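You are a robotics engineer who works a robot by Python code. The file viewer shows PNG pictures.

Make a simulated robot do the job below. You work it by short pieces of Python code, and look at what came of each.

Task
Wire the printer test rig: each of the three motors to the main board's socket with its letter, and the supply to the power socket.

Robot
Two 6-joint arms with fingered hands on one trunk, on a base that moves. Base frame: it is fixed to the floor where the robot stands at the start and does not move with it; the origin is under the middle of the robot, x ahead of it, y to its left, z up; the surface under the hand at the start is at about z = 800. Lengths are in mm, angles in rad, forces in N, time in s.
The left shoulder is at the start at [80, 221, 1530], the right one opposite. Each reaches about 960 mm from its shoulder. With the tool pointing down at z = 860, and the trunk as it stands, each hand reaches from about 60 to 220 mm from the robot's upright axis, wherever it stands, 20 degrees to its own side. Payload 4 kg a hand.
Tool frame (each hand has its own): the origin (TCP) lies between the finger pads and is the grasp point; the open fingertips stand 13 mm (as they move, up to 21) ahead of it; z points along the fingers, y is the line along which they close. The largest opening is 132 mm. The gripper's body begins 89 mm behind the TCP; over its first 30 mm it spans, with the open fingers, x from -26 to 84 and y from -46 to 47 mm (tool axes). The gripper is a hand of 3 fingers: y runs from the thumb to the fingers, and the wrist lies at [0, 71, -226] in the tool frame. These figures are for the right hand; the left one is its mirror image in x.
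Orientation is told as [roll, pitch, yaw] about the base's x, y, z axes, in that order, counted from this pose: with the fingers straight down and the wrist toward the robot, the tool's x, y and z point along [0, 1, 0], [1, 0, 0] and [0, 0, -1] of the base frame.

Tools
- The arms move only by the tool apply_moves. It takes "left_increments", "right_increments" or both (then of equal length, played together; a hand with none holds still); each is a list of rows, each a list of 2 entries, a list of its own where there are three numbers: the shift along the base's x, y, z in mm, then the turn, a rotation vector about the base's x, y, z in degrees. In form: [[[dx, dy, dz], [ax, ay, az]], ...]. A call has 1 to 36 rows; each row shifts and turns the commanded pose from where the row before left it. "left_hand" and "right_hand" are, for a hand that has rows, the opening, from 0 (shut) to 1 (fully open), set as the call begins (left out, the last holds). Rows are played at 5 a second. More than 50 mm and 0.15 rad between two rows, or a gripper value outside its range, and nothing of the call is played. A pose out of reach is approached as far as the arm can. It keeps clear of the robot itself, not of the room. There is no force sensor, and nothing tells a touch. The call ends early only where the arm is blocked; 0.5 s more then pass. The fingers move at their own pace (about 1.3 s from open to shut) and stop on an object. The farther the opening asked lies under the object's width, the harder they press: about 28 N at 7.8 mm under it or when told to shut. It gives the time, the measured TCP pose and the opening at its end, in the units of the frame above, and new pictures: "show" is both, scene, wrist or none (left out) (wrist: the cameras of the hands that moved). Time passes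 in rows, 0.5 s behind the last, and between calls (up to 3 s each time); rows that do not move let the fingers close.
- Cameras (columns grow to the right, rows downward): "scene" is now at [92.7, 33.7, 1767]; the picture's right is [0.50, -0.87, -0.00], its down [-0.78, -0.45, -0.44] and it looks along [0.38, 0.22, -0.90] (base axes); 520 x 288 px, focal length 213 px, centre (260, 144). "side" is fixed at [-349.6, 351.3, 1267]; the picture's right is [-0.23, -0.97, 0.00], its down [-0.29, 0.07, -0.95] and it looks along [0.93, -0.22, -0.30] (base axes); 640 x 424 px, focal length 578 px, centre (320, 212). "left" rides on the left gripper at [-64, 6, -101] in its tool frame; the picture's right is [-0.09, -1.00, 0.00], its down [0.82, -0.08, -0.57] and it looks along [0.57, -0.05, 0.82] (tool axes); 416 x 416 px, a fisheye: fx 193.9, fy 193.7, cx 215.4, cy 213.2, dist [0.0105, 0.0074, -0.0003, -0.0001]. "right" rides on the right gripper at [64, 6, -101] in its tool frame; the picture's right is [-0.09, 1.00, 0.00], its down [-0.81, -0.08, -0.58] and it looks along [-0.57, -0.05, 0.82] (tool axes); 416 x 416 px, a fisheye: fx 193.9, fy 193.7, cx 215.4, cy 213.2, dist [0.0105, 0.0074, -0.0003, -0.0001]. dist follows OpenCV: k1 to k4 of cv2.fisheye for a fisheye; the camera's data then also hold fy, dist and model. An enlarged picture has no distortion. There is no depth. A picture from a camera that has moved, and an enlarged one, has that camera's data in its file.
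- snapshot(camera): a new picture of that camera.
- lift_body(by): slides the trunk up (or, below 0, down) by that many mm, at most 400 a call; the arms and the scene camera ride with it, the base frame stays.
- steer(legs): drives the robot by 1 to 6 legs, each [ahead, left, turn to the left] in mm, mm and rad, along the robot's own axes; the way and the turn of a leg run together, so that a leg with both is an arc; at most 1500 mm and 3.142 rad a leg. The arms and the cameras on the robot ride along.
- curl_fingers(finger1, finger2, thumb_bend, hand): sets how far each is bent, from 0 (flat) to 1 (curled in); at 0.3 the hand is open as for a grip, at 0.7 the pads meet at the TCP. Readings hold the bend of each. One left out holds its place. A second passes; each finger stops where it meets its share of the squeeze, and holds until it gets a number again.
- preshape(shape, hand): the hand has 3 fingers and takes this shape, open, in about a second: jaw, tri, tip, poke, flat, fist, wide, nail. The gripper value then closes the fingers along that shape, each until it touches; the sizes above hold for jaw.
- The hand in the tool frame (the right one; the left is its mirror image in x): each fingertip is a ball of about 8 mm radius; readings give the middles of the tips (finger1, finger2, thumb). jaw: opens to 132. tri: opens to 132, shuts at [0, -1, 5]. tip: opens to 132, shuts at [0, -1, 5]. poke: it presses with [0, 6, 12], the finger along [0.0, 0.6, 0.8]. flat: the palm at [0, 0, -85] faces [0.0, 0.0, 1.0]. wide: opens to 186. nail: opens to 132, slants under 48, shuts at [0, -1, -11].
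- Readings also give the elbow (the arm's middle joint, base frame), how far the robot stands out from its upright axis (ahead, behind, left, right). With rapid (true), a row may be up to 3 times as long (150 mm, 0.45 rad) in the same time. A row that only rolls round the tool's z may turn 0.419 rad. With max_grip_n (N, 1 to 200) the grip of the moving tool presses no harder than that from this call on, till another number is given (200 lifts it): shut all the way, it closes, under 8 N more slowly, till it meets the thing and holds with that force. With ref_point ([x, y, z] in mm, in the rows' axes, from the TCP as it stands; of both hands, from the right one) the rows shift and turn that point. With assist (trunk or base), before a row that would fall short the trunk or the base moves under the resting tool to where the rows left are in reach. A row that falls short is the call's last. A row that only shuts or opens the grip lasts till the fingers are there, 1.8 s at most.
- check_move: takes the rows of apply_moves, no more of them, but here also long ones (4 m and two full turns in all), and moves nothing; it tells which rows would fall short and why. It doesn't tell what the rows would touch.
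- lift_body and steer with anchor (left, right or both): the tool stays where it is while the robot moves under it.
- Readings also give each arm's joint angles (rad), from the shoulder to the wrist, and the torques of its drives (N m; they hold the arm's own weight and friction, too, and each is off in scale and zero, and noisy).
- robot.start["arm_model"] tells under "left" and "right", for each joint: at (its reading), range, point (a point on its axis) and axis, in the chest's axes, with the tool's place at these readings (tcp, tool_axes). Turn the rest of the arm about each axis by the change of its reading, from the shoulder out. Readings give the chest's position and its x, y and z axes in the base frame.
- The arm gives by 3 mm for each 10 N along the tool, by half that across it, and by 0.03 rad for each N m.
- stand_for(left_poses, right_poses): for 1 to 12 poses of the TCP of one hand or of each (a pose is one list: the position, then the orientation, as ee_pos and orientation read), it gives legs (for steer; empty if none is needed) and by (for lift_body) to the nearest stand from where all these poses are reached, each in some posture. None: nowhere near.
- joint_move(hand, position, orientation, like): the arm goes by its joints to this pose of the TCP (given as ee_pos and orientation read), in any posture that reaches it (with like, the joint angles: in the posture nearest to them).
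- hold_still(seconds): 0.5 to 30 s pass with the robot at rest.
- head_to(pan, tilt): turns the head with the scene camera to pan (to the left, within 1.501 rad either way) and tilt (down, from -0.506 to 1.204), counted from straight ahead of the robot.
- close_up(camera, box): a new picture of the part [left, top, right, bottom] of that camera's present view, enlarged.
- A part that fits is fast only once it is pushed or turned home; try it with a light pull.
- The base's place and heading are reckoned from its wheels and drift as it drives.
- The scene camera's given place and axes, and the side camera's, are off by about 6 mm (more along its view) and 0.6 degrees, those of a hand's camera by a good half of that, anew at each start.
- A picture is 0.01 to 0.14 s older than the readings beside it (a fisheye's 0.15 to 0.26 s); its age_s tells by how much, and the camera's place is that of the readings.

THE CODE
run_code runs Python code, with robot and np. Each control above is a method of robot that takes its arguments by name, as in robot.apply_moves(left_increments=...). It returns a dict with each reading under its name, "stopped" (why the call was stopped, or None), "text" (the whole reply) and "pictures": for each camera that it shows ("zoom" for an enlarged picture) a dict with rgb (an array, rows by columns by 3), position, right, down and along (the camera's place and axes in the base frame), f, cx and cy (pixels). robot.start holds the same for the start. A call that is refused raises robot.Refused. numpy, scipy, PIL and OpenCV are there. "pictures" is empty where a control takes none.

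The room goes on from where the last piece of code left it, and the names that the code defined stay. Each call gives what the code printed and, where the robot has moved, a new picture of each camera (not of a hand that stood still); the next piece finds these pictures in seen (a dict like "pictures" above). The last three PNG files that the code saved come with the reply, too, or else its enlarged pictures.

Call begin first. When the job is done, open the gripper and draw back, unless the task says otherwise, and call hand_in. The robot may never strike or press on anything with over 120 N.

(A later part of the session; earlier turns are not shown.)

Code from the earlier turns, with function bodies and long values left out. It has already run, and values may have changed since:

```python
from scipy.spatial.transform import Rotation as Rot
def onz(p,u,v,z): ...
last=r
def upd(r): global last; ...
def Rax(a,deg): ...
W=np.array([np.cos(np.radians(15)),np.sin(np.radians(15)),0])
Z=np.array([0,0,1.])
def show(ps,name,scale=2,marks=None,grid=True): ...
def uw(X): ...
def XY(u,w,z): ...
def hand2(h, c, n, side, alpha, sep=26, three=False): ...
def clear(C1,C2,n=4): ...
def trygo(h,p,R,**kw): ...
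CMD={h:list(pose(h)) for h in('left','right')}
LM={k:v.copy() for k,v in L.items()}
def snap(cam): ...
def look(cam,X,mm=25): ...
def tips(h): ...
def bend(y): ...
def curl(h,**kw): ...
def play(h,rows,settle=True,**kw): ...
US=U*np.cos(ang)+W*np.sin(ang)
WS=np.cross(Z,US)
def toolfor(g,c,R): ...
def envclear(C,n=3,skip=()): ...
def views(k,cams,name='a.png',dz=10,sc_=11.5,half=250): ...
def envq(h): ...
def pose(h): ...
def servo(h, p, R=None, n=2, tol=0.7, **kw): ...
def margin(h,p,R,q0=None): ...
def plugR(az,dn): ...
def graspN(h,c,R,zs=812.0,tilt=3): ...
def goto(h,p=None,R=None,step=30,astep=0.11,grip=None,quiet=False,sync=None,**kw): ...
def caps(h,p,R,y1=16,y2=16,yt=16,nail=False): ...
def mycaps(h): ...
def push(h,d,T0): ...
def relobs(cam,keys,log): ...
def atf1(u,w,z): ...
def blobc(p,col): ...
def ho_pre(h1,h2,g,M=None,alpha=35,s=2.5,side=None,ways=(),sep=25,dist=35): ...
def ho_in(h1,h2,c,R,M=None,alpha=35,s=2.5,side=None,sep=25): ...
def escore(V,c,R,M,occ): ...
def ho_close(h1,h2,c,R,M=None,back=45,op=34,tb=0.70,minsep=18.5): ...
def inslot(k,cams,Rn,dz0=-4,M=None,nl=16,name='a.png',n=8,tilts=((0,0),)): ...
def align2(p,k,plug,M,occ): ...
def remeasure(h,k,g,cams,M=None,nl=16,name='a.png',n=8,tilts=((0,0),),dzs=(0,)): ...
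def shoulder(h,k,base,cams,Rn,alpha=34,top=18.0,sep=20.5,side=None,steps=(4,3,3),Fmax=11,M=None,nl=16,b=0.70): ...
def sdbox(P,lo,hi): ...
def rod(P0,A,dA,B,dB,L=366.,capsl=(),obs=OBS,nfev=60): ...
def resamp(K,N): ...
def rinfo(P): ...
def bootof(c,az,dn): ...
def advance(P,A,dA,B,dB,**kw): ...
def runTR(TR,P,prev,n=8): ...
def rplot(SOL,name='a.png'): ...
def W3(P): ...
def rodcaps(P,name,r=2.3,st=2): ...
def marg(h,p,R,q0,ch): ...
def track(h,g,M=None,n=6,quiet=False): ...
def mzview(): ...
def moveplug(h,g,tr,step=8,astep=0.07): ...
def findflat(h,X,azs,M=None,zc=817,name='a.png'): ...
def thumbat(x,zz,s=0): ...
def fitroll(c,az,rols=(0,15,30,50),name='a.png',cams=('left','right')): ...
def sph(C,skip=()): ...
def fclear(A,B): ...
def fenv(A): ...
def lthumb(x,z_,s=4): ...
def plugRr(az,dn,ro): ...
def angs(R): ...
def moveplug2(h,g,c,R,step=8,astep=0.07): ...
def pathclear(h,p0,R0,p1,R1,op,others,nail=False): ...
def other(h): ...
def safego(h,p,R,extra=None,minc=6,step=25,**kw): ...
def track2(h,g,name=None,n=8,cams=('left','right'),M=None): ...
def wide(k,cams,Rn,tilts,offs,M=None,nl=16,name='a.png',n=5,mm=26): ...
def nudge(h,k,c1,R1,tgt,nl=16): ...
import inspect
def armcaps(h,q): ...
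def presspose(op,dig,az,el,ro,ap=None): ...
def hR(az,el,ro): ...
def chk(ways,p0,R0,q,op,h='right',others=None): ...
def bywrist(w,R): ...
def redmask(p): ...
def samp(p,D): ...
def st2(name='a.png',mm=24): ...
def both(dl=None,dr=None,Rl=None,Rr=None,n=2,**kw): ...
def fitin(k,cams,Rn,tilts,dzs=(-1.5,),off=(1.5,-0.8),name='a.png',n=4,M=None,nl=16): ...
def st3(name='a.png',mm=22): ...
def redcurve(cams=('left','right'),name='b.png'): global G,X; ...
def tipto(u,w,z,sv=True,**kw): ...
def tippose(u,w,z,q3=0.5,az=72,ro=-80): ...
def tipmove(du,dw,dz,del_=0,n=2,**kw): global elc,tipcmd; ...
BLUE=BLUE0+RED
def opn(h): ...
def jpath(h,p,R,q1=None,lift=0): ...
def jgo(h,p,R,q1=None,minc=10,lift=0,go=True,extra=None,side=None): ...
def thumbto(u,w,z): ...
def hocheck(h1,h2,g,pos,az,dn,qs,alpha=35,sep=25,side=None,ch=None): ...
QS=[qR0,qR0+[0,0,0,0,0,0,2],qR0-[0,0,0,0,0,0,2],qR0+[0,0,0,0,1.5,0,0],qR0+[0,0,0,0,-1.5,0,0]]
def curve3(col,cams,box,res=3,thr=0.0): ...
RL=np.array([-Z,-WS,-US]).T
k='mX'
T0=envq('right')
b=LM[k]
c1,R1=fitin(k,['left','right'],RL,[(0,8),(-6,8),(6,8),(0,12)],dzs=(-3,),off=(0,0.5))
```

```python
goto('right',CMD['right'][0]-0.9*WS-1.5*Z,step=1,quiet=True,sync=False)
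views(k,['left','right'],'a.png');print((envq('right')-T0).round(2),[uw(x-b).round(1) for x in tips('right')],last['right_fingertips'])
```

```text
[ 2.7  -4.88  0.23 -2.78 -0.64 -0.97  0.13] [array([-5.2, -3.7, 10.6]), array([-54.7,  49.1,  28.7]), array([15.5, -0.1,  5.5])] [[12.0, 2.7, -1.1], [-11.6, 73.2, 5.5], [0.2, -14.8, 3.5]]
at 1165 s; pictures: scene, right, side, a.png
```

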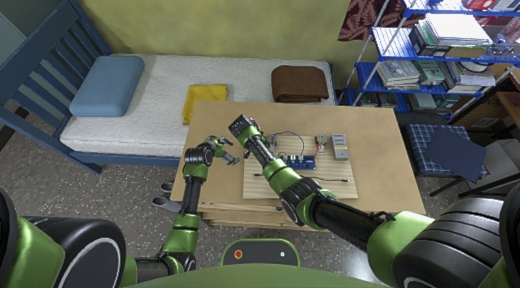

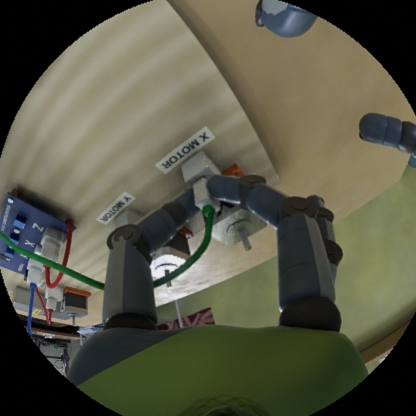

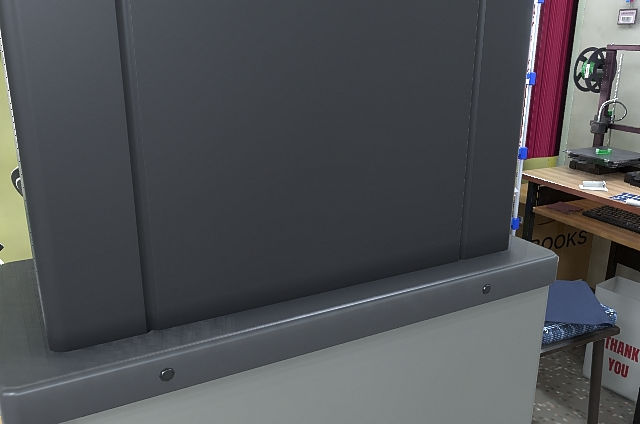

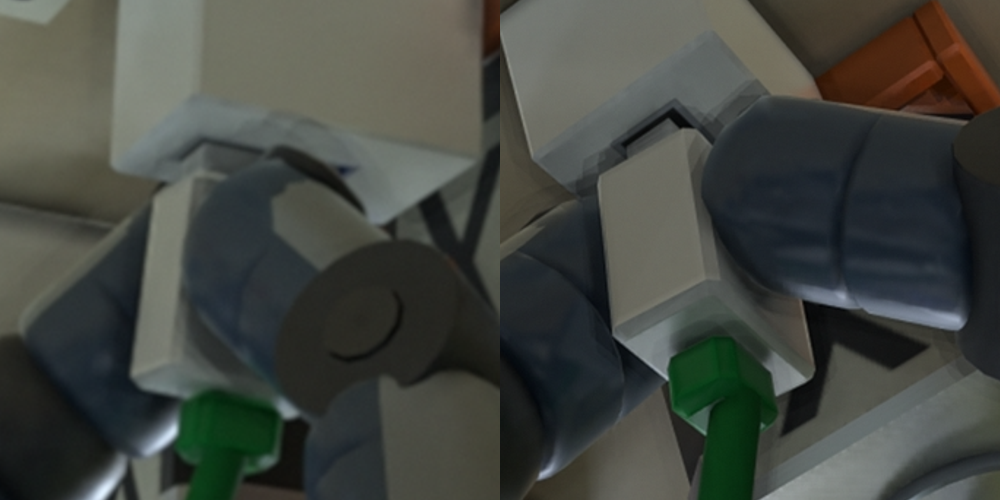

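```python
print(CMD['right'][0][2],pose('right')[0][2])
goto('right',CMD['right'][0]+2.5*Z,quiet=True,sync=False)
curl('right',finger1=bend(15));views(k,['left','right'],'b.png')
goto('right',CMD['right'][0]+9.2*Z+0.5*US,step=2,quiet=True,sync=False)
views(k,['left','right'],'a.png');print([uw(x-b).round(1) for x in tips('right')],last['right_fingertips'])
```

```text
842.3937146731589 845.2366265463611
right at uw [-333.3  688.3  847.8] err [0.6 0.4 2.9] [ 0.  -0.  -0.1] q [-0.57  0.44  0.    1.05 -0.45 -1.77 -0.41]
right tips [[12.5, 16.2, 3.0], [-11.6, 73.2, 5.5], [0.4, -6.7, 7.0]] [0.66, 0.3, 0.7]
[array([-13.5,   3.4,  16. ]), array([-51.9,  48.2,  36.5]), array([13.2,  1.6, 14.8])] [[11.8, 15.3, 5.1], [-11.6, 73.2, 5.5], [0.2, -8.9, 3.8]]
at 1170 s; pictures: scene, right, side, b.png, a.png
```

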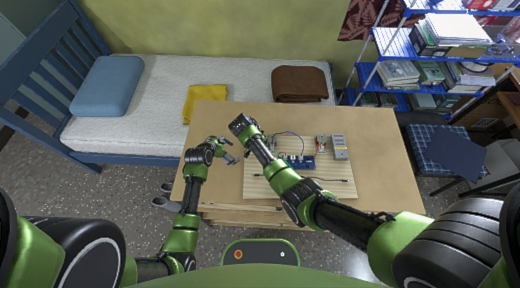

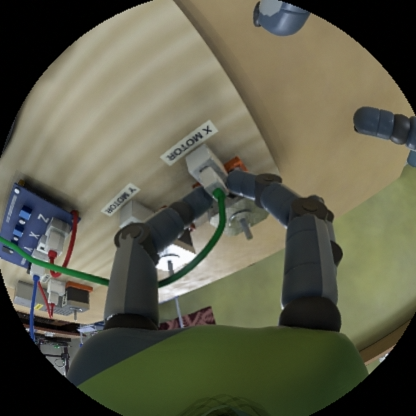

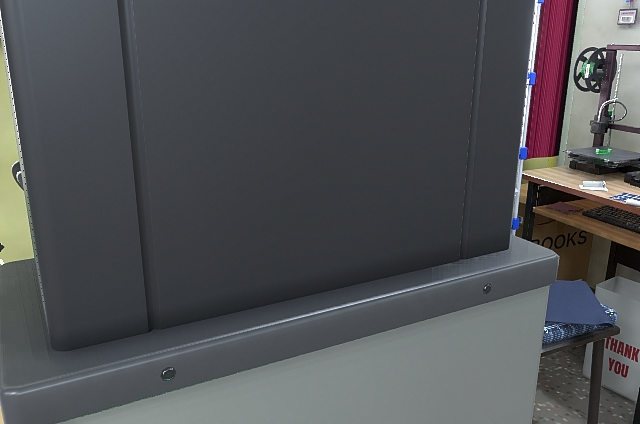

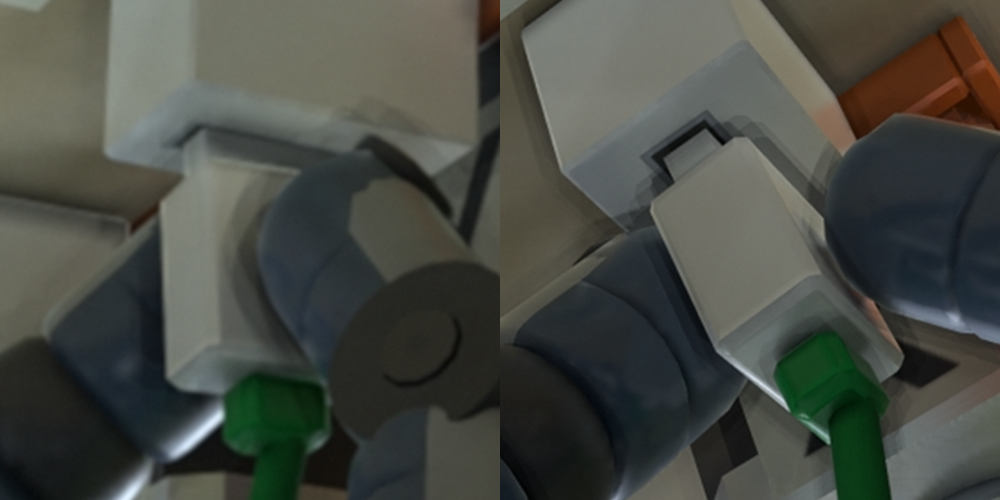

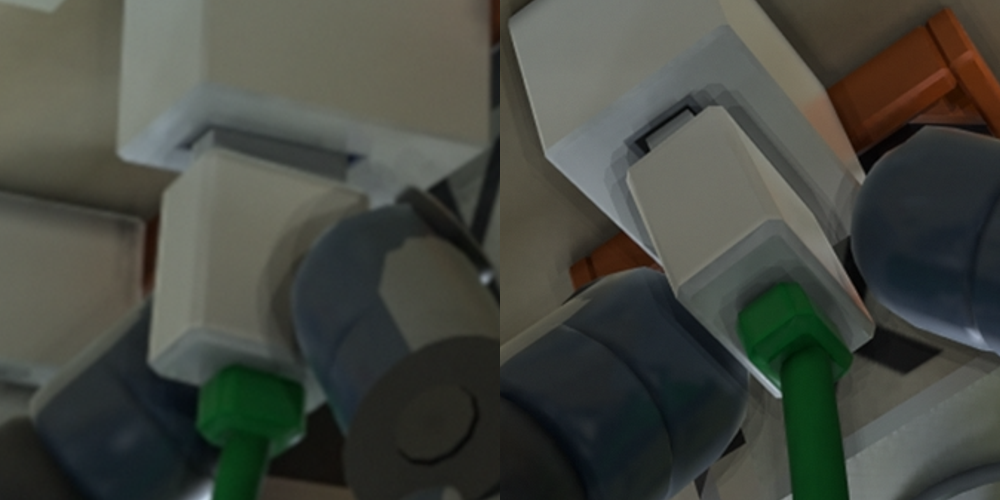

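```python
c1,R1=fitin(k,['left','right'],RL,[(0,8),(5,8),(0,3)],dzs=(-4.5,),off=(0,0.5),name='b.png')
top=c1-9*R1[:,0];print('top',uw(top-b).round(1))
curl('right',finger1=bend(17),thumb_bend=bend(16))
p2,R2=hand2('right',top+2.5*Z,-Z,-WS,28,21)
print(margin('right',p2,R2)[0],envclear(caps('right',p2,R2,17,74,17),2),np.degrees(Rot.from_matrix(R2@pose('right')[1].T).as_rotvec()).round())
servo('right',p2,R2,step=2,astep=0.04)
views(k,['left','right'],'a.png',dz=14);print([uw(x-b).round(1) for x in tips('right')])
```

```text
tip du 1.48 dw 1.63 dz -5.06 | tilt u 5.3 w 7.0 yaw 0.7 (157, 0.55, 0.71, 0.62)
tip du 1.78 dw 2.21 dz -4.94 | tilt u 6.4 w 5.1 yaw 4.0 (143, 1.0, 0.58, 0.56)
tip du 0.71 dw 1.15 dz -4.29 | tilt u 5.7 w 7.6 yaw 9.1 (144, 1.0, 0.57, 0.52)
top [-0.8 -1.4 19.6]
right tips [[12.3, 18.3, 5.4], [-11.6, 73.2, 5.5], [-1.2, -17.3, 4.8]] [0.64, 0.3, 0.66]
0.21 [(6.3, 'f12', 'mX'), (13.2, 't2', 'mXso')] [ 0. -6. -6.]
right servo at [-334.3  684.   860.6] err [ 0.9 -0.1 -0.8] q [-0.61  0.39  0.    1.14 -0.48 -1.81 -0.26]
[array([-19. ,   3.8,  23.2]), array([-50.4,  48.8,  47. ]), array([18. , -4.7, 19.3])]
at 1183 s; pictures: scene, right, side, b.png, a.png
```

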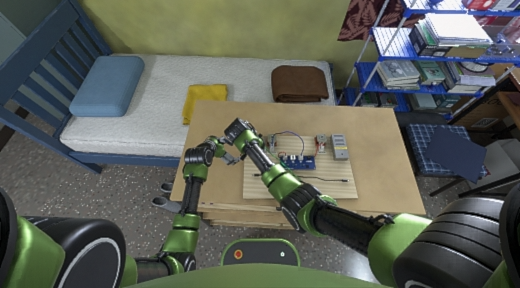

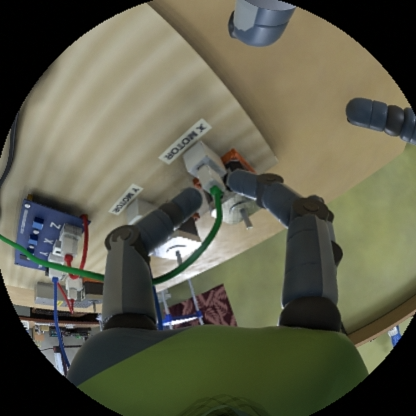

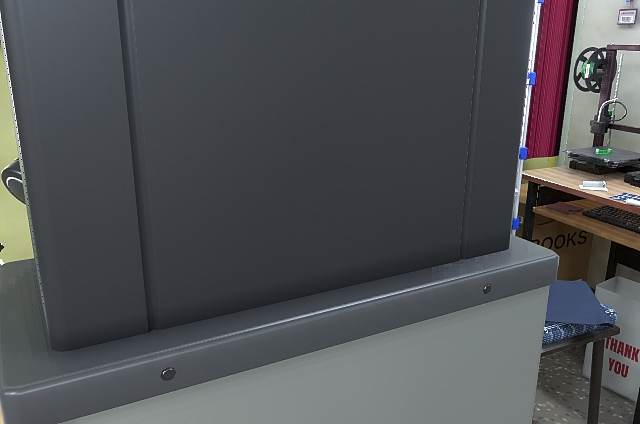

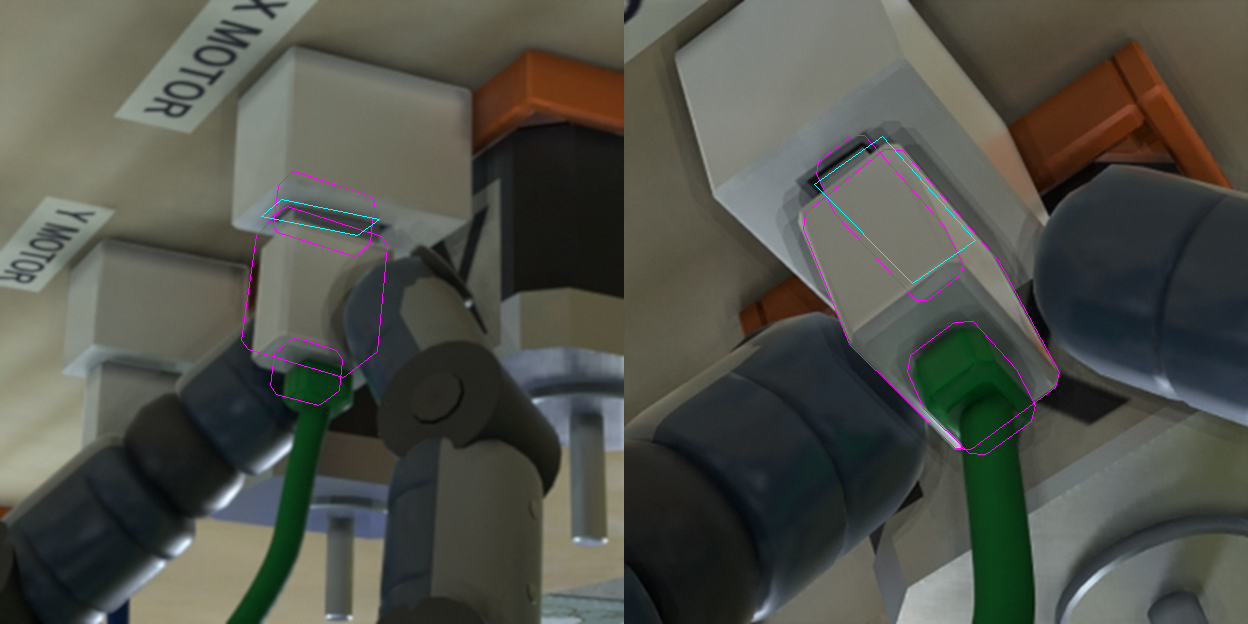

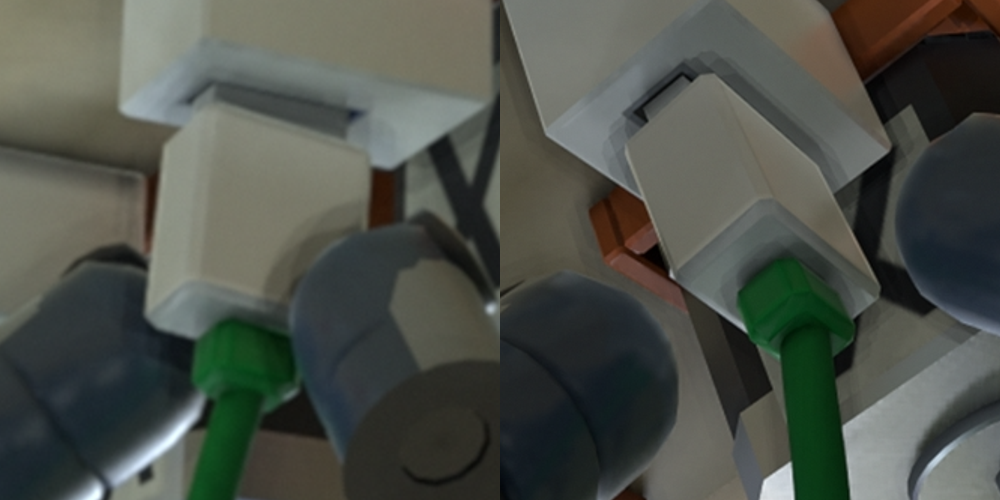

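```python
goto('right',CMD['right'][0]+1.8*Z-0.6*US-0.5*WS,quiet=True,sync=False)
curl('right',finger1=0.67,thumb_bend=0.67);curl('right',finger1=0.72,thumb_bend=0.71);upd(robot.hold_still(seconds=0.5))
T0=envq('right');views(k,['left','right'],'b.png',dz=12);print([uw(x-b).round(1) for x in tips('right')])
goto('right',CMD['right'][0]+1.5*WS+0.5*US-2*Z,step=1,quiet=True,sync=False)
push('right',2.5,T0);views(k,['left','right'],'a.png',dz=12);print((envq('right')-T0).round(2),[uw(x-b).round(1) for x in tips('right')])
```

```text
right tips [[12.2, 12.6, 4.6], [-11.6, 73.2, 5.5], [0.2, -14.2, 3.9]] [0.67, 0.3, 0.67]
right tips [[11.1, 7.7, 4.1], [-11.6, 73.2, 5.5], [0.0, -6.8, 3.6]] [0.71, 0.3, 0.72]
[array([-10.3,  -2.4,  25.8]), array([-51.1,  47.8,  50.9]), array([ 7.9, -1.9, 26.6])]
right at uw [-334.2  684.9  865. ] err [1.3 0.2 4.1] [ 0.2 -0.   0. ] q [-0.61  0.4   0.    1.13 -0.48 -1.81 -0.26]
right at uw [-334.6  685.1  861.6] err [0.9 0.4 3.1] [0.1 0.  0. ] q [-0.61  0.4   0.    1.13 -0.48 -1.81 -0.26]
  push 2.5 z 861.6 lag [0.9 0.4 3.1] F 5.8 [12.2, 5.7, 3.2] [0.4, -11.4, 5.1]
[-0.31 -3.16 -0.13 -2.17  0.65  0.15 -0.22] [array([-8.9, -2.4, 22.8]), array([-50.6,  50. ,  48.1]), array([11.9, -1.6, 21.1])]
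at 1196 s; pictures: scene, right, side, b.png, a.png
```

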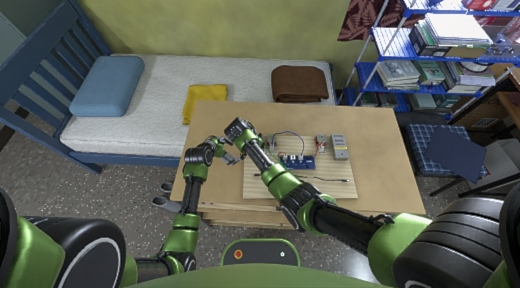

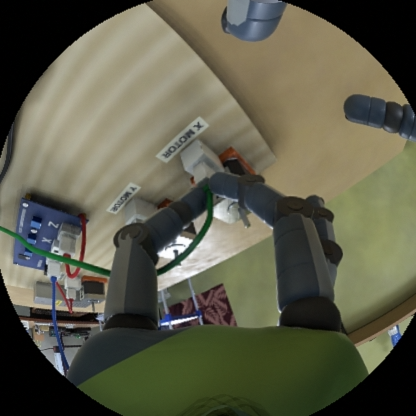

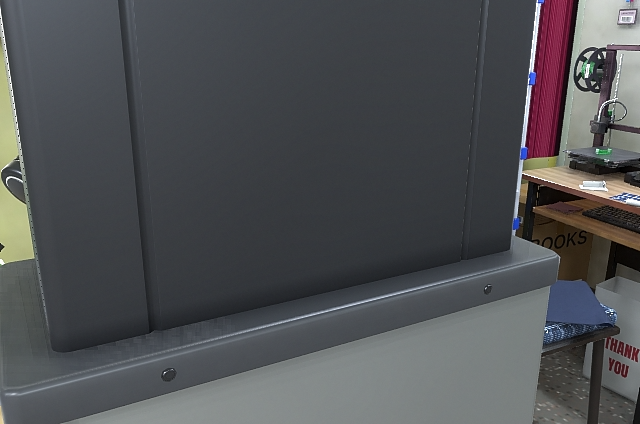

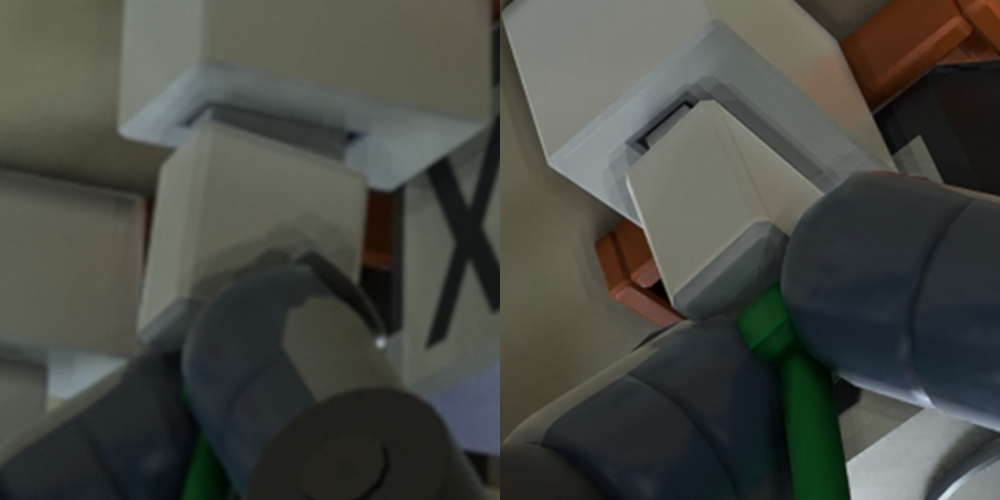

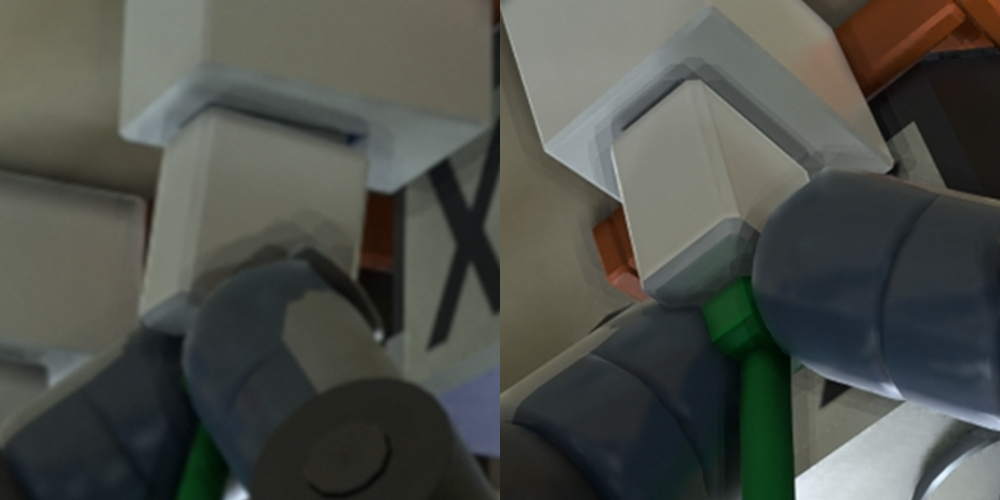

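```python
goto('right',CMD['right'][0]+1.5*WS-1.5*US-1*Z,step=1,quiet=True,sync=False)
views(k,['left','right'],'b.png',dz=12);print([uw(x-b).round(1) for x in tips('right')])
push('right',2,T0);views(k,['left','right'],'a.png',dz=12);print((envq('right')-T0).round(2),[uw(x-b).round(1) for x in tips('right')])
```

```text
right at uw [-335.2  685.4  861.4] err [ 1.8 -0.8  4. ] [ 0.   0.1 -0.1] q [-0.61  0.41  0.    1.11 -0.48 -1.8  -0.25]
[array([-7.5, -2.5, 21.9]), array([-51.2,  50.4,  47.9]), array([11.3, -1.3, 20.9])]
right at uw [-336.1  687.4  860.3] err [0.9 1.2 4.9] [ 0.  -0.1 -0.1] q [-0.61  0.41  0.    1.1  -0.48 -1.8  -0.25]
  push 2 z 860.3 lag [0.9 1.2 4.9] F 7.7 [11.6, 3.6, 3.7] [0.4, -11.4, 5.1]
[-1.08 -3.86  0.04 -3.39  1.33  0.33 -0.46] [array([-8.3, -0.4, 20.8]), array([-52. ,  52.5,  46.9]), array([10.4,  0.7, 19.8])]
at 1199 s; pictures: scene, side, b.png, a.png
```

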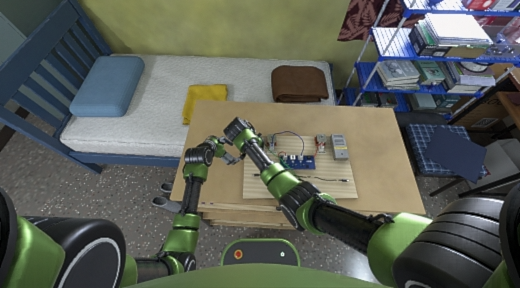

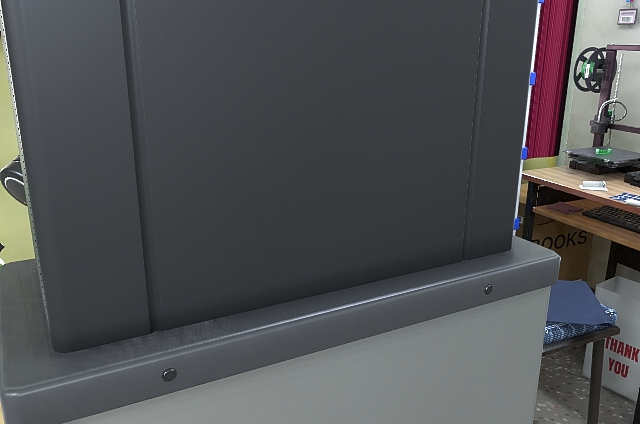

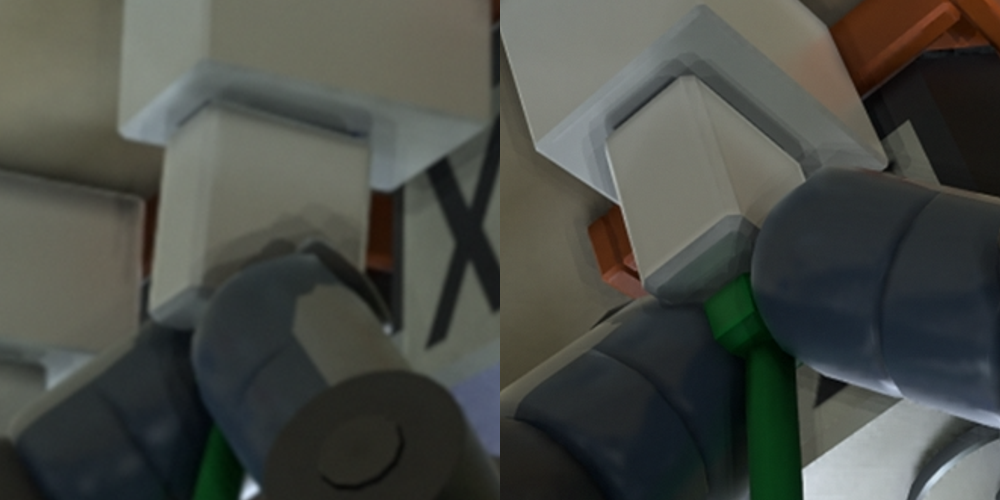

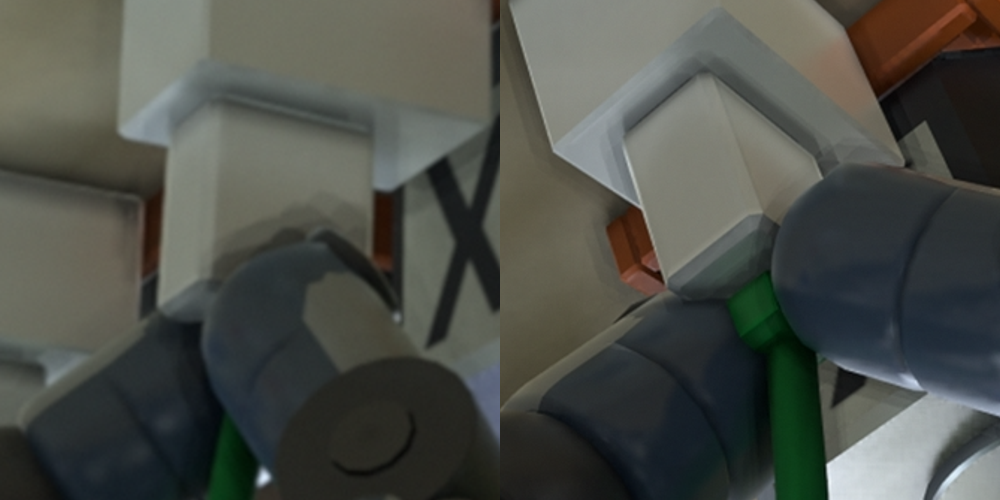

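```python
push('right',-5,T0)
curl('right',finger1=bend(17),thumb_bend=bend(15));upd(robot.hold_still(seconds=0.5))
Rr=CMD['right'][1]
goto('right',CMD['right'][0]-25*Rr[:,2]-12*W,step=6,quiet=True,sync=False)
views(k,['left','right'],'b.png',dz=12)
goto('right',CMD['right'][0]+XY(-15,-45,25),step=12,quiet=True,sync=False)
show([snap('right'),snap('left')],'a.png',1.6)
```

```text
push -5 z 861.9 lag [0.6 1.4 1.5] F 2.6 [11.6, 3.6, 3.7] [0.0, -11.6, 4.6]
right tips [[11.8, 17.6, 4.8], [-11.6, 73.2, 5.5], [-0.2, -18.4, 4.1]] [0.64, 0.3, 0.65]
!! ['right hand out of reach, approached as far as the arm can: row 5 (row 5: joint 5 at its end (1 is at the shoulder); short by 7.0 mm and 0.0 rad)']
right at uw [-350.4  623.6  903.6] err [ 1.7  6.1 -3.9] [ 0.2 -0.4  0.1] q [-0.72  0.27  0.    1.44 -0.49 -2.01 -0.25]
at 1206 s; pictures: scene, right, side, b.png, a.png
```

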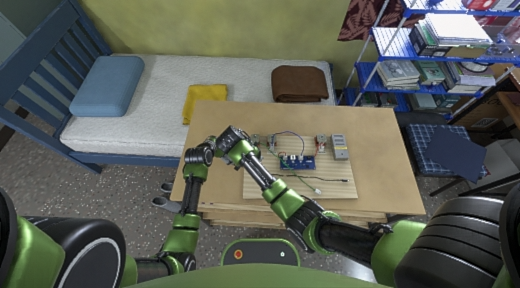

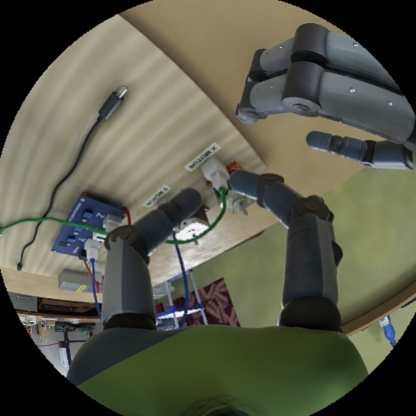

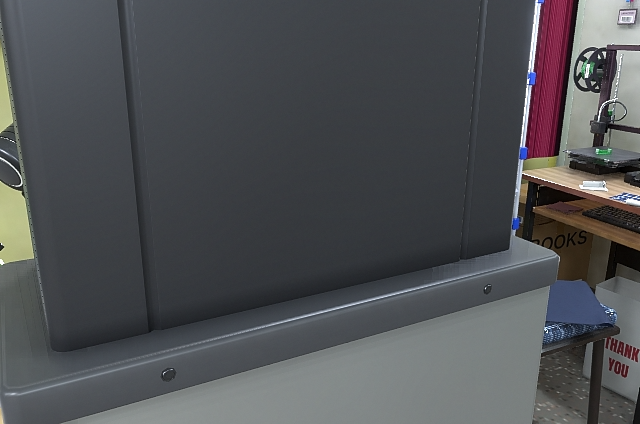

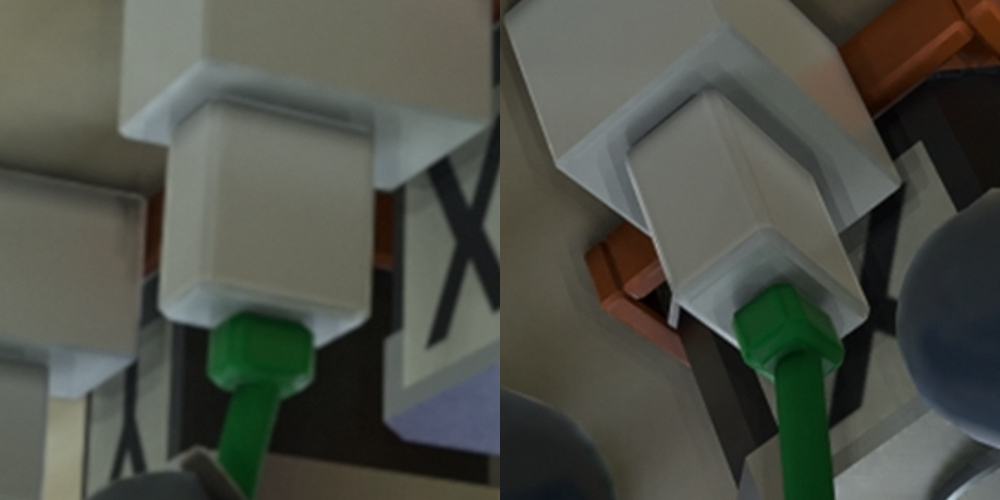

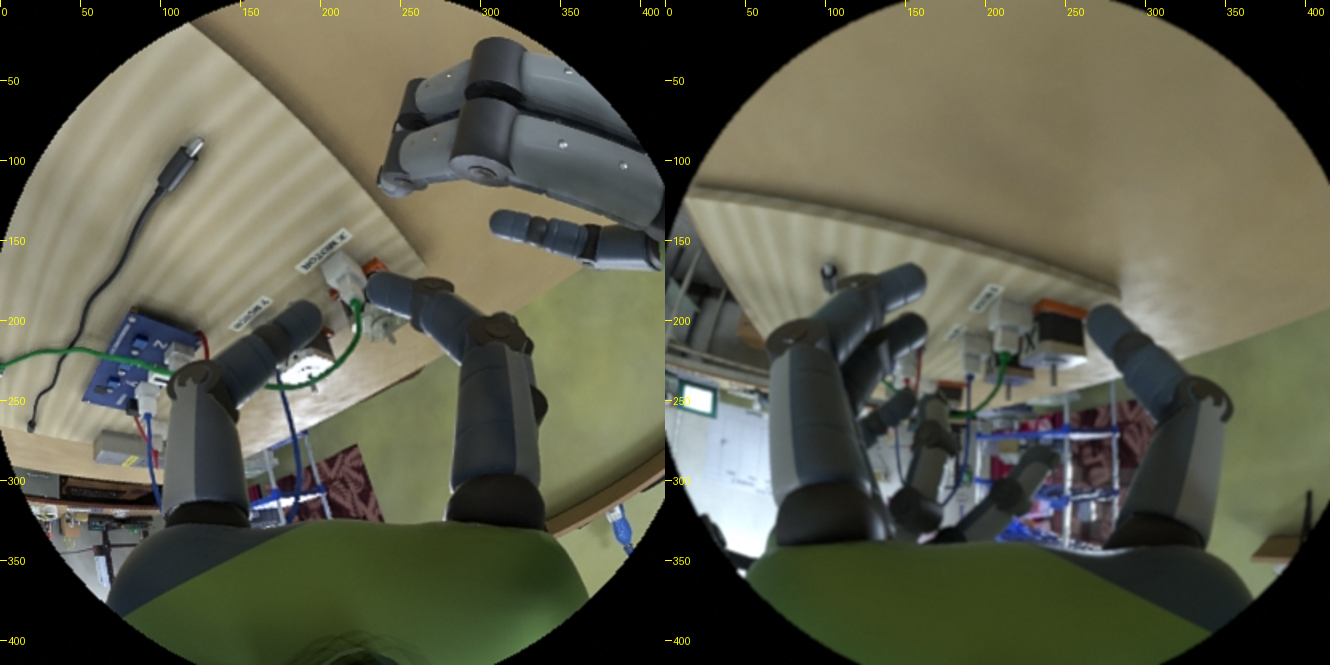

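```python
def poly(name,P,r): return [(name+str(i),XY(*a),XY(*b_),r) for i,(a,b_) in enumerate(zip(P[:-1],P[1:]))]
GRN=poly('g',[(-337,683,836),(-337,683,860),(-328,676,888),(-290,655,905),(-230,615,885),(-160,560,840),(-120,520,818),(-78,485,817)],6.)
CMD['left']=list(pose('left'));CMD['right']=list(pose('right'))
print(clear(mycaps('left'),mycaps('right'),2))
safego('left',CMD['left'][0]+XY(-55,5,10),CMD['left'][1],minc=2)
curl('right',finger2=bend(25))
s=look('scene',XY(-90,500,815),110);show([s],'b.png',1.5)
cc=blobc(look('scene',XY(-68,478,817),40),'white')
pg,Rg=graspN('right',XY(-68,478,817),plugR(-30,0))
for q in QS+[np.array([0.3,0,0,1.7,0.4,-1.2,2.3]),np.array([0.3,0,0,1.7,-0.4,-1.2,-2.3])]: 
    m,q_=margin('right',pg,Rg,q);print(m,q_.round(2))
```

```text
[(28.8, 'f22', 'f12'), (29.5, 'f21', 'f11')]
  clear 53.3 [37.1, 99.0]
right tips [[11.8, 17.6, 4.8], [-12.0, 30.2, 7.4], [-0.2, -18.4, 4.1]] [0.64, 0.56, 0.65]
0.55 [-0.03 -0.37  0.    1.86 -0.39 -0.97 -2.45]
-1 [ 0.42 -0.45  0.    1.88  0.25 -0.76  3.  ]
0.55 [-0.03 -0.37  0.    1.86 -0.39 -0.97 -2.45]
0.12 [-0.03 -0.37  0.    1.86  2.75  0.97  0.69]
0.55 [-0.03 -0.37  0.    1.86 -0.39 -0.97 -2.45]
-1 [ 0.42 -0.45  0.    1.88  0.25 -0.76  3.  ]
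0.55 [-0.03 -0.37  0.    1.86 -0.39 -0.97 -2.45]
at 1210 s; pictures: scene, left, side, b.png
```

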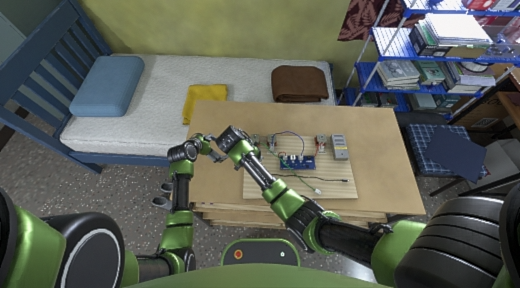

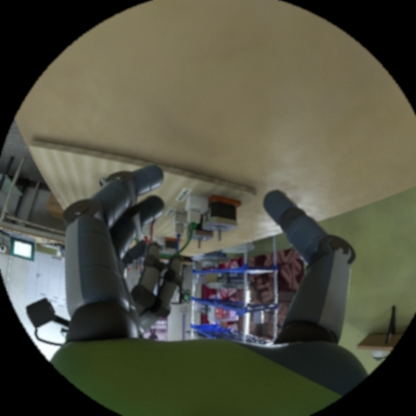

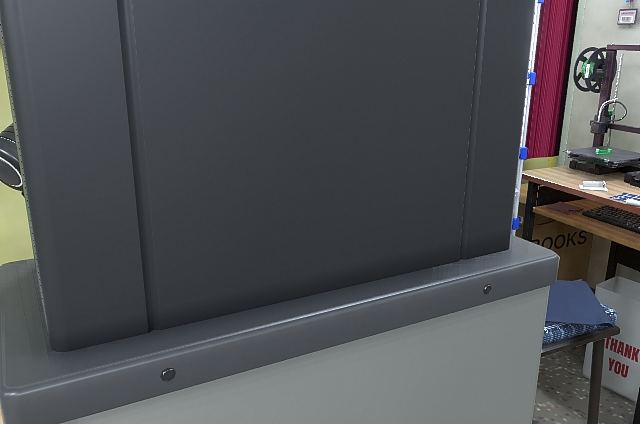

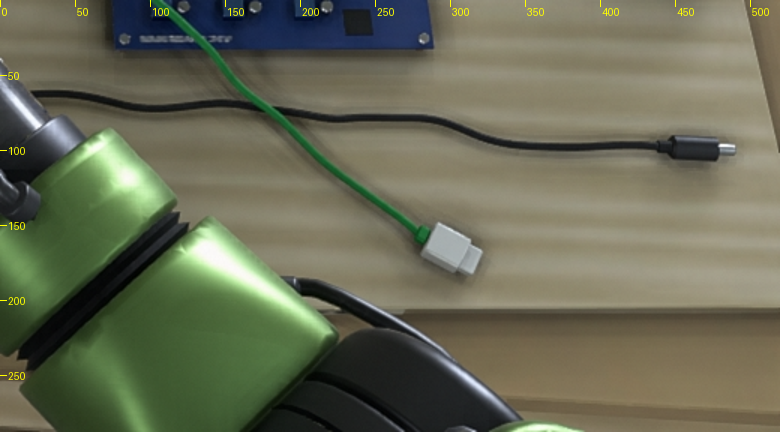

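```python
src=inspect.getsource(jgo).replace("mg=min(mg,mm)","mg=min(mg,mm if i>3 else 9)");exec(src);JGO_SRC=src
s=look('scene',XY(-58,478,817),40);cc=blobc(s,'white');X_=onz(s,cc[0],cc[1],820);print(uw(X_).round())
pg,Rg=graspN('right',X_,plugR(-32,0));qg=margin('right',pg+90*Z,Rg,[-0.03,-0.37,0,1.86,-0.39,-0.97,-2.45])[1]
for lf in (0,25,50): jgo('right',pg+90*Z,Rg,qg,go=False,lift=lf,extra=BLUE+GRN)
```

```text
[-66. 482. 820.]
jgo 47 env/hand/cables/arm [31. 68.  3. 90.] margin 0.09 q [-0.03 -0.36  0.    2.13 -0.36 -1.22 -2.53]
jgo 47 env/hand/cables/arm [54. 68. 14. 91.] margin 0.07 q [-0.03 -0.36  0.    2.13 -0.36 -1.22 -2.53]
jgo 47 env/hand/cables/arm [70. 69. 23. 91.] margin 0.04 q [-0.03 -0.36  0.    2.13 -0.36 -1.22 -2.53]
at 1210 s; pictures: 3839_zoom.png
```

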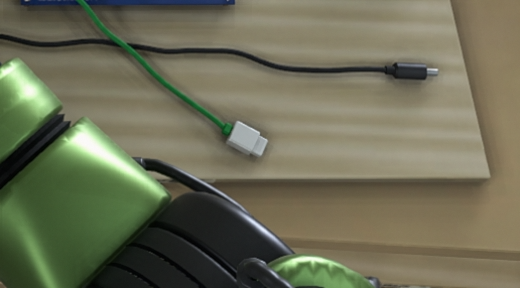

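```python
ch0=np.array(last['chest position']);print(uw(ch0).round())
qLi=np.array([-1.0,0.5,0,0.7,-0.8,-1.66,0.43]);qRi=np.array([-0.6,0.37,0,1.1,-0.5,-1.7,-0.3]);qRp=np.array([-0.03,-0.37,0,1.86,-0.39,-0.97,-2.45]);qLp=np.array([-0.67,-0.17,0,1.71,-0.44,-1.05,-2.34])
gNr=(np.array([0,-0.9,-6.5]),pg[0]*0+graspN('right',X_,plugR(-32,0))[1].T@plugR(-32,0))
Rh=plugR(-20,45);chh=XY(-90,505,880)
PS=[('Rpick','right',(pg,Rg),qRp),('Rpres','right',toolfor(gNr,chh,Rh),qRp),('Lrecv','left',hand2('left',chh,Rh[:,0],-Rh[:,1],35,25),qLi),
    ('LinsX','left',hand2('left',LM['bX']+12*Z,-Z,-WS,40,25),qLi),('LinsXup','left',hand2('left',LM['bX']+50*Z,-Z,-WS,40,25),qLi),
    ('LpickB','left',graspN('left',XY(-325,552,817),plugR(180,0)),qLp),('RinsP','right',hand2('right',LM['bP']+14*Z,-Z,Rax(Z,20)@-WS,35,25),qRi)]
for us in (-311,-240,-180,-120):
  for ws,zs in ((110,1465),(110,1530),(70,1465),(70,1410),(45,1465),(45,1410)):
    ch=XY(us,ws,zs)+(ch0-XY(-311,110,ch0[2]))*[1,1,0];o=[]
    for nm,h,(p,R),q in PS:
        m,q_=marg(h,p,R,q,ch);o.append('%s %.2f(%.1f,%.1f)'%(nm,m,q_[1],q_[3]))
    print(us,ws,zs,' '.join(o))
```

```text
[-312.  111. 1465.]
-311 110 1465 Rpick 0.59(-0.4,1.9) Rpres -1.00(-0.4,1.9) Lrecv 0.64(0.1,1.6) LinsX 0.31(0.5,0.9) LinsXup 0.20(0.5,1.0) LpickB 0.58(-0.0,1.6) RinsP 0.76(-0.1,1.7)
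-311 110 1530 Rpick 0.69(-0.3,1.6) Rpres -1.00(-0.4,1.8) Lrecv 0.84(0.1,1.3) LinsX -1.00(0.7,0.2) LinsXup 0.41(0.6,0.7) LpickB 0.69(0.0,1.3) RinsP 0.92(-0.1,1.5)
-311 70 1465 Rpick 0.57(-0.2,1.8) Rpres -1.00(-0.3,1.9) Lrecv 0.65(0.1,1.5) LinsX 0.42(0.6,0.6) LinsXup 0.28(0.6,0.9) LpickB 0.52(0.1,1.5) RinsP 0.76(-0.0,1.6)
-311 70 1410 Rpick 0.50(-0.3,1.9) Rpres -1.00(-0.3,2.0) Lrecv 0.49(0.1,1.6) LinsX 0.23(0.5,0.9) LinsXup 0.13(0.5,1.1) LpickB 0.46(0.1,1.6) RinsP 0.62(-0.0,1.8)
-311 45 1465 Rpick 0.56(-0.2,1.7) Rpres -1.00(-0.2,1.8) Lrecv 0.66(0.2,1.4) LinsX 0.38(0.7,0.4) LinsXup 0.35(0.6,0.7) LpickB 0.50(0.1,1.4) RinsP 0.77(0.0,1.5)
-311 45 1410 Rpick 0.50(-0.2,1.9) Rpres -1.00(-0.2,1.9) Lrecv 0.50(0.2,1.6) LinsX 0.29(0.6,0.8) LinsXup 0.18(0.6,1.0) LpickB 0.43(0.1,1.6) RinsP 0.63(0.0,1.7)
-240 110 1465 Rpick 0.73(-0.3,1.8) Rpres -1.00(-0.4,1.9) Lrecv 0.62(-0.1,1.7) LinsX 0.27(0.3,1.2) LinsXup 0.18(0.3,1.3) LpickB 0.38(-0.1,1.7) RinsP 0.65(-0.1,1.7)
-240 110 1530 Rpick 0.88(-0.3,1.6) Rpres -1.00(-0.4,1.7) Lrecv 0.81(-0.1,1.5) LinsX 0.47(0.4,0.8) LinsXup 0.35(0.3,1.0) LpickB 0.46(-0.1,1.4) RinsP 0.80(-0.1,1.5)
-240 70 1465 Rpick 0.82(-0.2,1.7) Rpres -1.00(-0.3,1.8) Lrecv 0.61(0.0,1.6) LinsX 0.35(0.4,1.0) LinsXup 0.24(0.4,1.2) LpickB 0.33(-0.0,1.5) RinsP 0.67(0.0,1.6)
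-240 70 1410 Rpick 0.65(-0.2,1.9) Rpres 0.05(-0.3,2.0) Lrecv 0.46(0.0,1.8) LinsX 0.20(0.4,1.2) LinsXup 0.11(0.4,1.3) LpickB 0.28(-0.0,1.7) RinsP 0.53(0.0,1.8)
-240 45 1465 Rpick 0.79(-0.2,1.7) Rpres -1.00(-0.3,1.8) Lrecv 0.62(0.1,1.6) LinsX 0.40(0.5,0.9) LinsXup 0.29(0.4,1.1) LpickB 0.31(0.0,1.5) RinsP 0.68(0.1,1.5)
-240 45 1410 Rpick 0.70(-0.2,1.9) Rpres 0.08(-0.3,1.9) Lrecv 0.46(0.1,1.7) LinsX 0.25(0.4,1.1) LinsXup 0.15(0.4,1.3) LpickB 0.26(0.0,1.7) RinsP 0.55(0.1,1.7)
-180 110 1465 Rpick 0.77(-0.3,1.8) Rpres 0.17(-0.4,1.9) Lrecv 0.60(-0.2,1.8) LinsX 0.29(0.2,1.3) LinsXup 0.20(0.2,1.5) LpickB 0.17(-0.2,1.7) RinsP 0.56(-0.0,1.6)
-180 110 1530 Rpick 0.92(-0.2,1.5) Rpres -1.00(-0.4,1.7) Lrecv 0.79(-0.1,1.6) LinsX 0.46(0.2,1.1) LinsXup 0.36(0.2,1.2) LpickB 0.22(-0.1,1.5) RinsP 0.71(-0.0,1.4)
-180 70 1465 Rpick 0.79(-0.2,1.7) Rpres 0.20(-0.3,1.8) Lrecv 0.59(-0.1,1.7) LinsX 0.35(0.3,1.2) LinsXup 0.25(0.3,1.3) LpickB 0.14(-0.1,1.6) RinsP 0.59(0.1,1.5)
-180 70 1410 Rpick 0.66(-0.2,1.9) Rpres 0.32(-0.4,2.0) Lrecv 0.43(-0.1,1.9) LinsX 0.21(0.2,1.4) LinsXup 0.13(0.3,1.5) LpickB 0.11(-0.1,1.8) RinsP 0.46(0.1,1.7)
-180 45 1465 Rpick 0.81(-0.1,1.6) Rpres 0.21(-0.3,1.8) Lrecv 0.59(-0.0,1.7) LinsX 0.39(0.3,1.1) LinsXup 0.29(0.3,1.3) LpickB 0.12(0.0,1.5) RinsP 0.61(0.1,1.5)
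-180 45 1410 Rpick 0.67(-0.1,1.8) Rpres 0.33(-0.3,2.0) Lrecv 0.43(-0.0,1.8) LinsX 0.25(0.3,1.3) LinsXup 0.17(0.3,1.4) LpickB 0.09(-0.0,1.7) RinsP 0.48(0.1,1.6)
-120 110 1465 Rpick 0.66(-0.2,1.7) Rpres 0.67(-0.4,1.9) Lrecv 0.59(-0.3,1.9) LinsX 0.33(0.1,1.5) LinsXup 0.24(0.1,1.6) LpickB -1.00(-0.2,1.7) RinsP 0.48(0.0,1.6)
-120 110 1530 Rpick 0.82(-0.1,1.5) Rpres 0.57(-0.4,1.7) Lrecv 0.77(-0.2,1.7) LinsX 0.50(0.1,1.2) LinsXup 0.40(0.1,1.4) LpickB -1.00(-0.1,1.5) RinsP 0.64(0.1,1.3)
-120 70 1465 Rpick 0.70(-0.1,1.6) Rpres 0.59(-0.3,1.8) Lrecv 0.57(-0.2,1.8) LinsX 0.38(0.2,1.4) LinsXup 0.29(0.2,1.5) LpickB -1.00(-0.1,1.6) RinsP 0.52(0.1,1.4)
-120 70 1410 Rpick 0.57(-0.1,1.8) Rpres 0.57(-0.3,2.0) Lrecv 0.41(-0.1,1.9) LinsX 0.26(0.2,1.5) LinsXup 0.17(0.2,1.6) LpickB -1.00(-0.1,1.8) RinsP 0.39(0.1,1.6)
-120 45 1465 Rpick 0.73(-0.0,1.6) Rpres 0.56(-0.3,1.8) Lrecv 0.56(-0.1,1.7) LinsX 0.42(0.2,1.3) LinsXup 0.33(0.2,1.4) LpickB -1.00(-0.0,1.5) RinsP 0.55(0.2,1.4)
-120 45 1410 Rpick 0.59(-0.0,1.7) Rpres 0.62(-0.3,1.9) Lrecv 0.41(-0.1,1.9) LinsX 0.29(0.2,1.5) LinsXup 0.20(0.2,1.6) LpickB -1.00(-0.0,1.7) RinsP 0.42(0.2,1.5)
at 1210 s; pictures: none, as the robot has not moved
```

```python
for pos in [(-90,505,880),(-120,520,880),(-130,490,880)]:
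    for az in (-30,-40,-50):
        c=XY(*pos);R=plugR(az,45);p1,R1_=toolfor(gNr,c,R);m1,q1=margin('right',p1,R1_,qRp)
        p2,R2=hand2('left',c,R[:,0],-R[:,1],35,25);m2,q2=margin('left',p2,R2,qLi);m3,_=margin('left',p2-90*R2[:,2]+10*Z,R2,q2)
        print(pos,az,m1,q1.round(1),m2,m3,q2.round(1),clear(caps('right',p1,R1_,13,13,15,True)+caps('left',p2,R2,20,74,20),BLUE,1))
```

```text
(-90, 505, 880) -30 -1 [ 0.4 -0.4  0.   1.9  0.7 -0.8 -3. ] 0.62 0.41 [-0.8  0.1  0.   1.5  0.1 -1.4 -0.5] [(106.6, 'f20', 'blue15')]
(-90, 505, 880) -40 0.0 [ 0.4 -0.5  0.   1.9  0.7 -0.7 -3. ] 0.6 0.38 [-0.8  0.1  0.   1.5  0.2 -1.4 -0.8] [(103.7, 'f20', 'blue15')]
(-90, 505, 880) -50 0.42 [ 0.3 -0.5  0.   2.   0.4 -0.5 -2.6] 0.58 0.35 [-0.7  0.2  0.   1.4  0.2 -1.4 -1. ] [(85.7, 'wr', 'blue12')]
(-120, 520, 880) -30 -1 [ 0.3 -0.4  0.   1.9  0.7 -0.7 -3. ] 0.61 0.4 [-0.7  0.1  0.   1.6  0.1 -1.4 -0.6] [(76.0, 't0', 'blue17')]
(-120, 520, 880) -40 0.25 [ 0.3 -0.5  0.   1.9  0.5 -0.6 -2.8] 0.59 0.36 [-0.7  0.1  0.   1.5  0.2 -1.4 -0.8] [(86.7, 't1', 'blue17')]
(-120, 520, 880) -50 0.61 [ 0.1 -0.5  0.   2.   0.  -0.5 -2.2] 0.56 0.33 [-0.6  0.2  0.   1.4  0.2 -1.4 -1. ] [(81.5, 't0', 'plugbZ')]
(-130, 490, 880) -30 -1 [ 0.3 -0.5  0.   2.   0.7 -0.7 -3. ] 0.6 0.41 [-0.8 -0.   0.   1.6  0.1 -1.4 -0.6] [(97.7, 't0', 'blue17')]
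(-130, 490, 880) -40 0.23 [ 0.3 -0.6  0.   2.   0.5 -0.5 -2.8] 0.58 0.36 [-0.7  0.   0.   1.6  0.2 -1.4 -0.8] [(108.3, 't0', 'blue17')]
(-130, 490, 880) -50 0.54 [ 0.1 -0.6  0.   2.  -0.  -0.4 -2.1] 0.55 0.32 [-0.7  0.1  0.   1.5  0.2 -1.5 -1. ] [(109.8, 't0', 'plugbZ')]
at 1210 s; pictures: none, as the robot has not moved
```

```python
upd(robot.lift_body(by=45));upd(robot.hold_still(seconds=0.5))
for h in('left','right'): CMD[h]=list(pose(h))
qg=margin('right',pg+90*Z,Rg,qRp)[1]
if jgo('right',pg+90*Z,Rg,qg,lift=10,extra=BLUE+GRN):
    upd(robot.preshape(shape='nail',hand='right'))
    play('right',[[[0,0,0],[0,0,0]]]*4,right_hand=27/132)
    print(last['right_fingertips'])
    trygo('right',pg+55*Z+8*Rg[:,0],Rg)
    cG,RG=findflat('right',X_,(-25,-35,-45),name='b.png')
show([snap('right')],'a.png',2)
```

```text
jgo 46 env/hand/cables/arm [60. 68. 18. 90.] margin 0.08 q [-0.03 -0.37  0.    2.   -0.38 -1.11 -2.48]
right at [-65.2 481.9 900.1] [-0.02 -0.36  0.    2.01 -0.38 -1.12 -2.49]
[[11.9, 20.8, -11.4], [-12.0, 22.0, -10.9], [-0.7, -22.8, -11.9]]
right at uw [-57.3 476.7 866.4] err [2.1 0.1 0.9] [-0.2  0.6 -0.2] q [ 0.01 -0.37  0.    1.91 -0.38 -1.01 -2.48]
c [-67.8 475.5 817. ] n [ 0.86  -0.511  0.   ] a [0.511 0.86  0.   ] b [0. 0. 1.] (123, 0.02, 0.97)
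at 1228 s; pictures: scene, right, left, side, b.png, a.png
```

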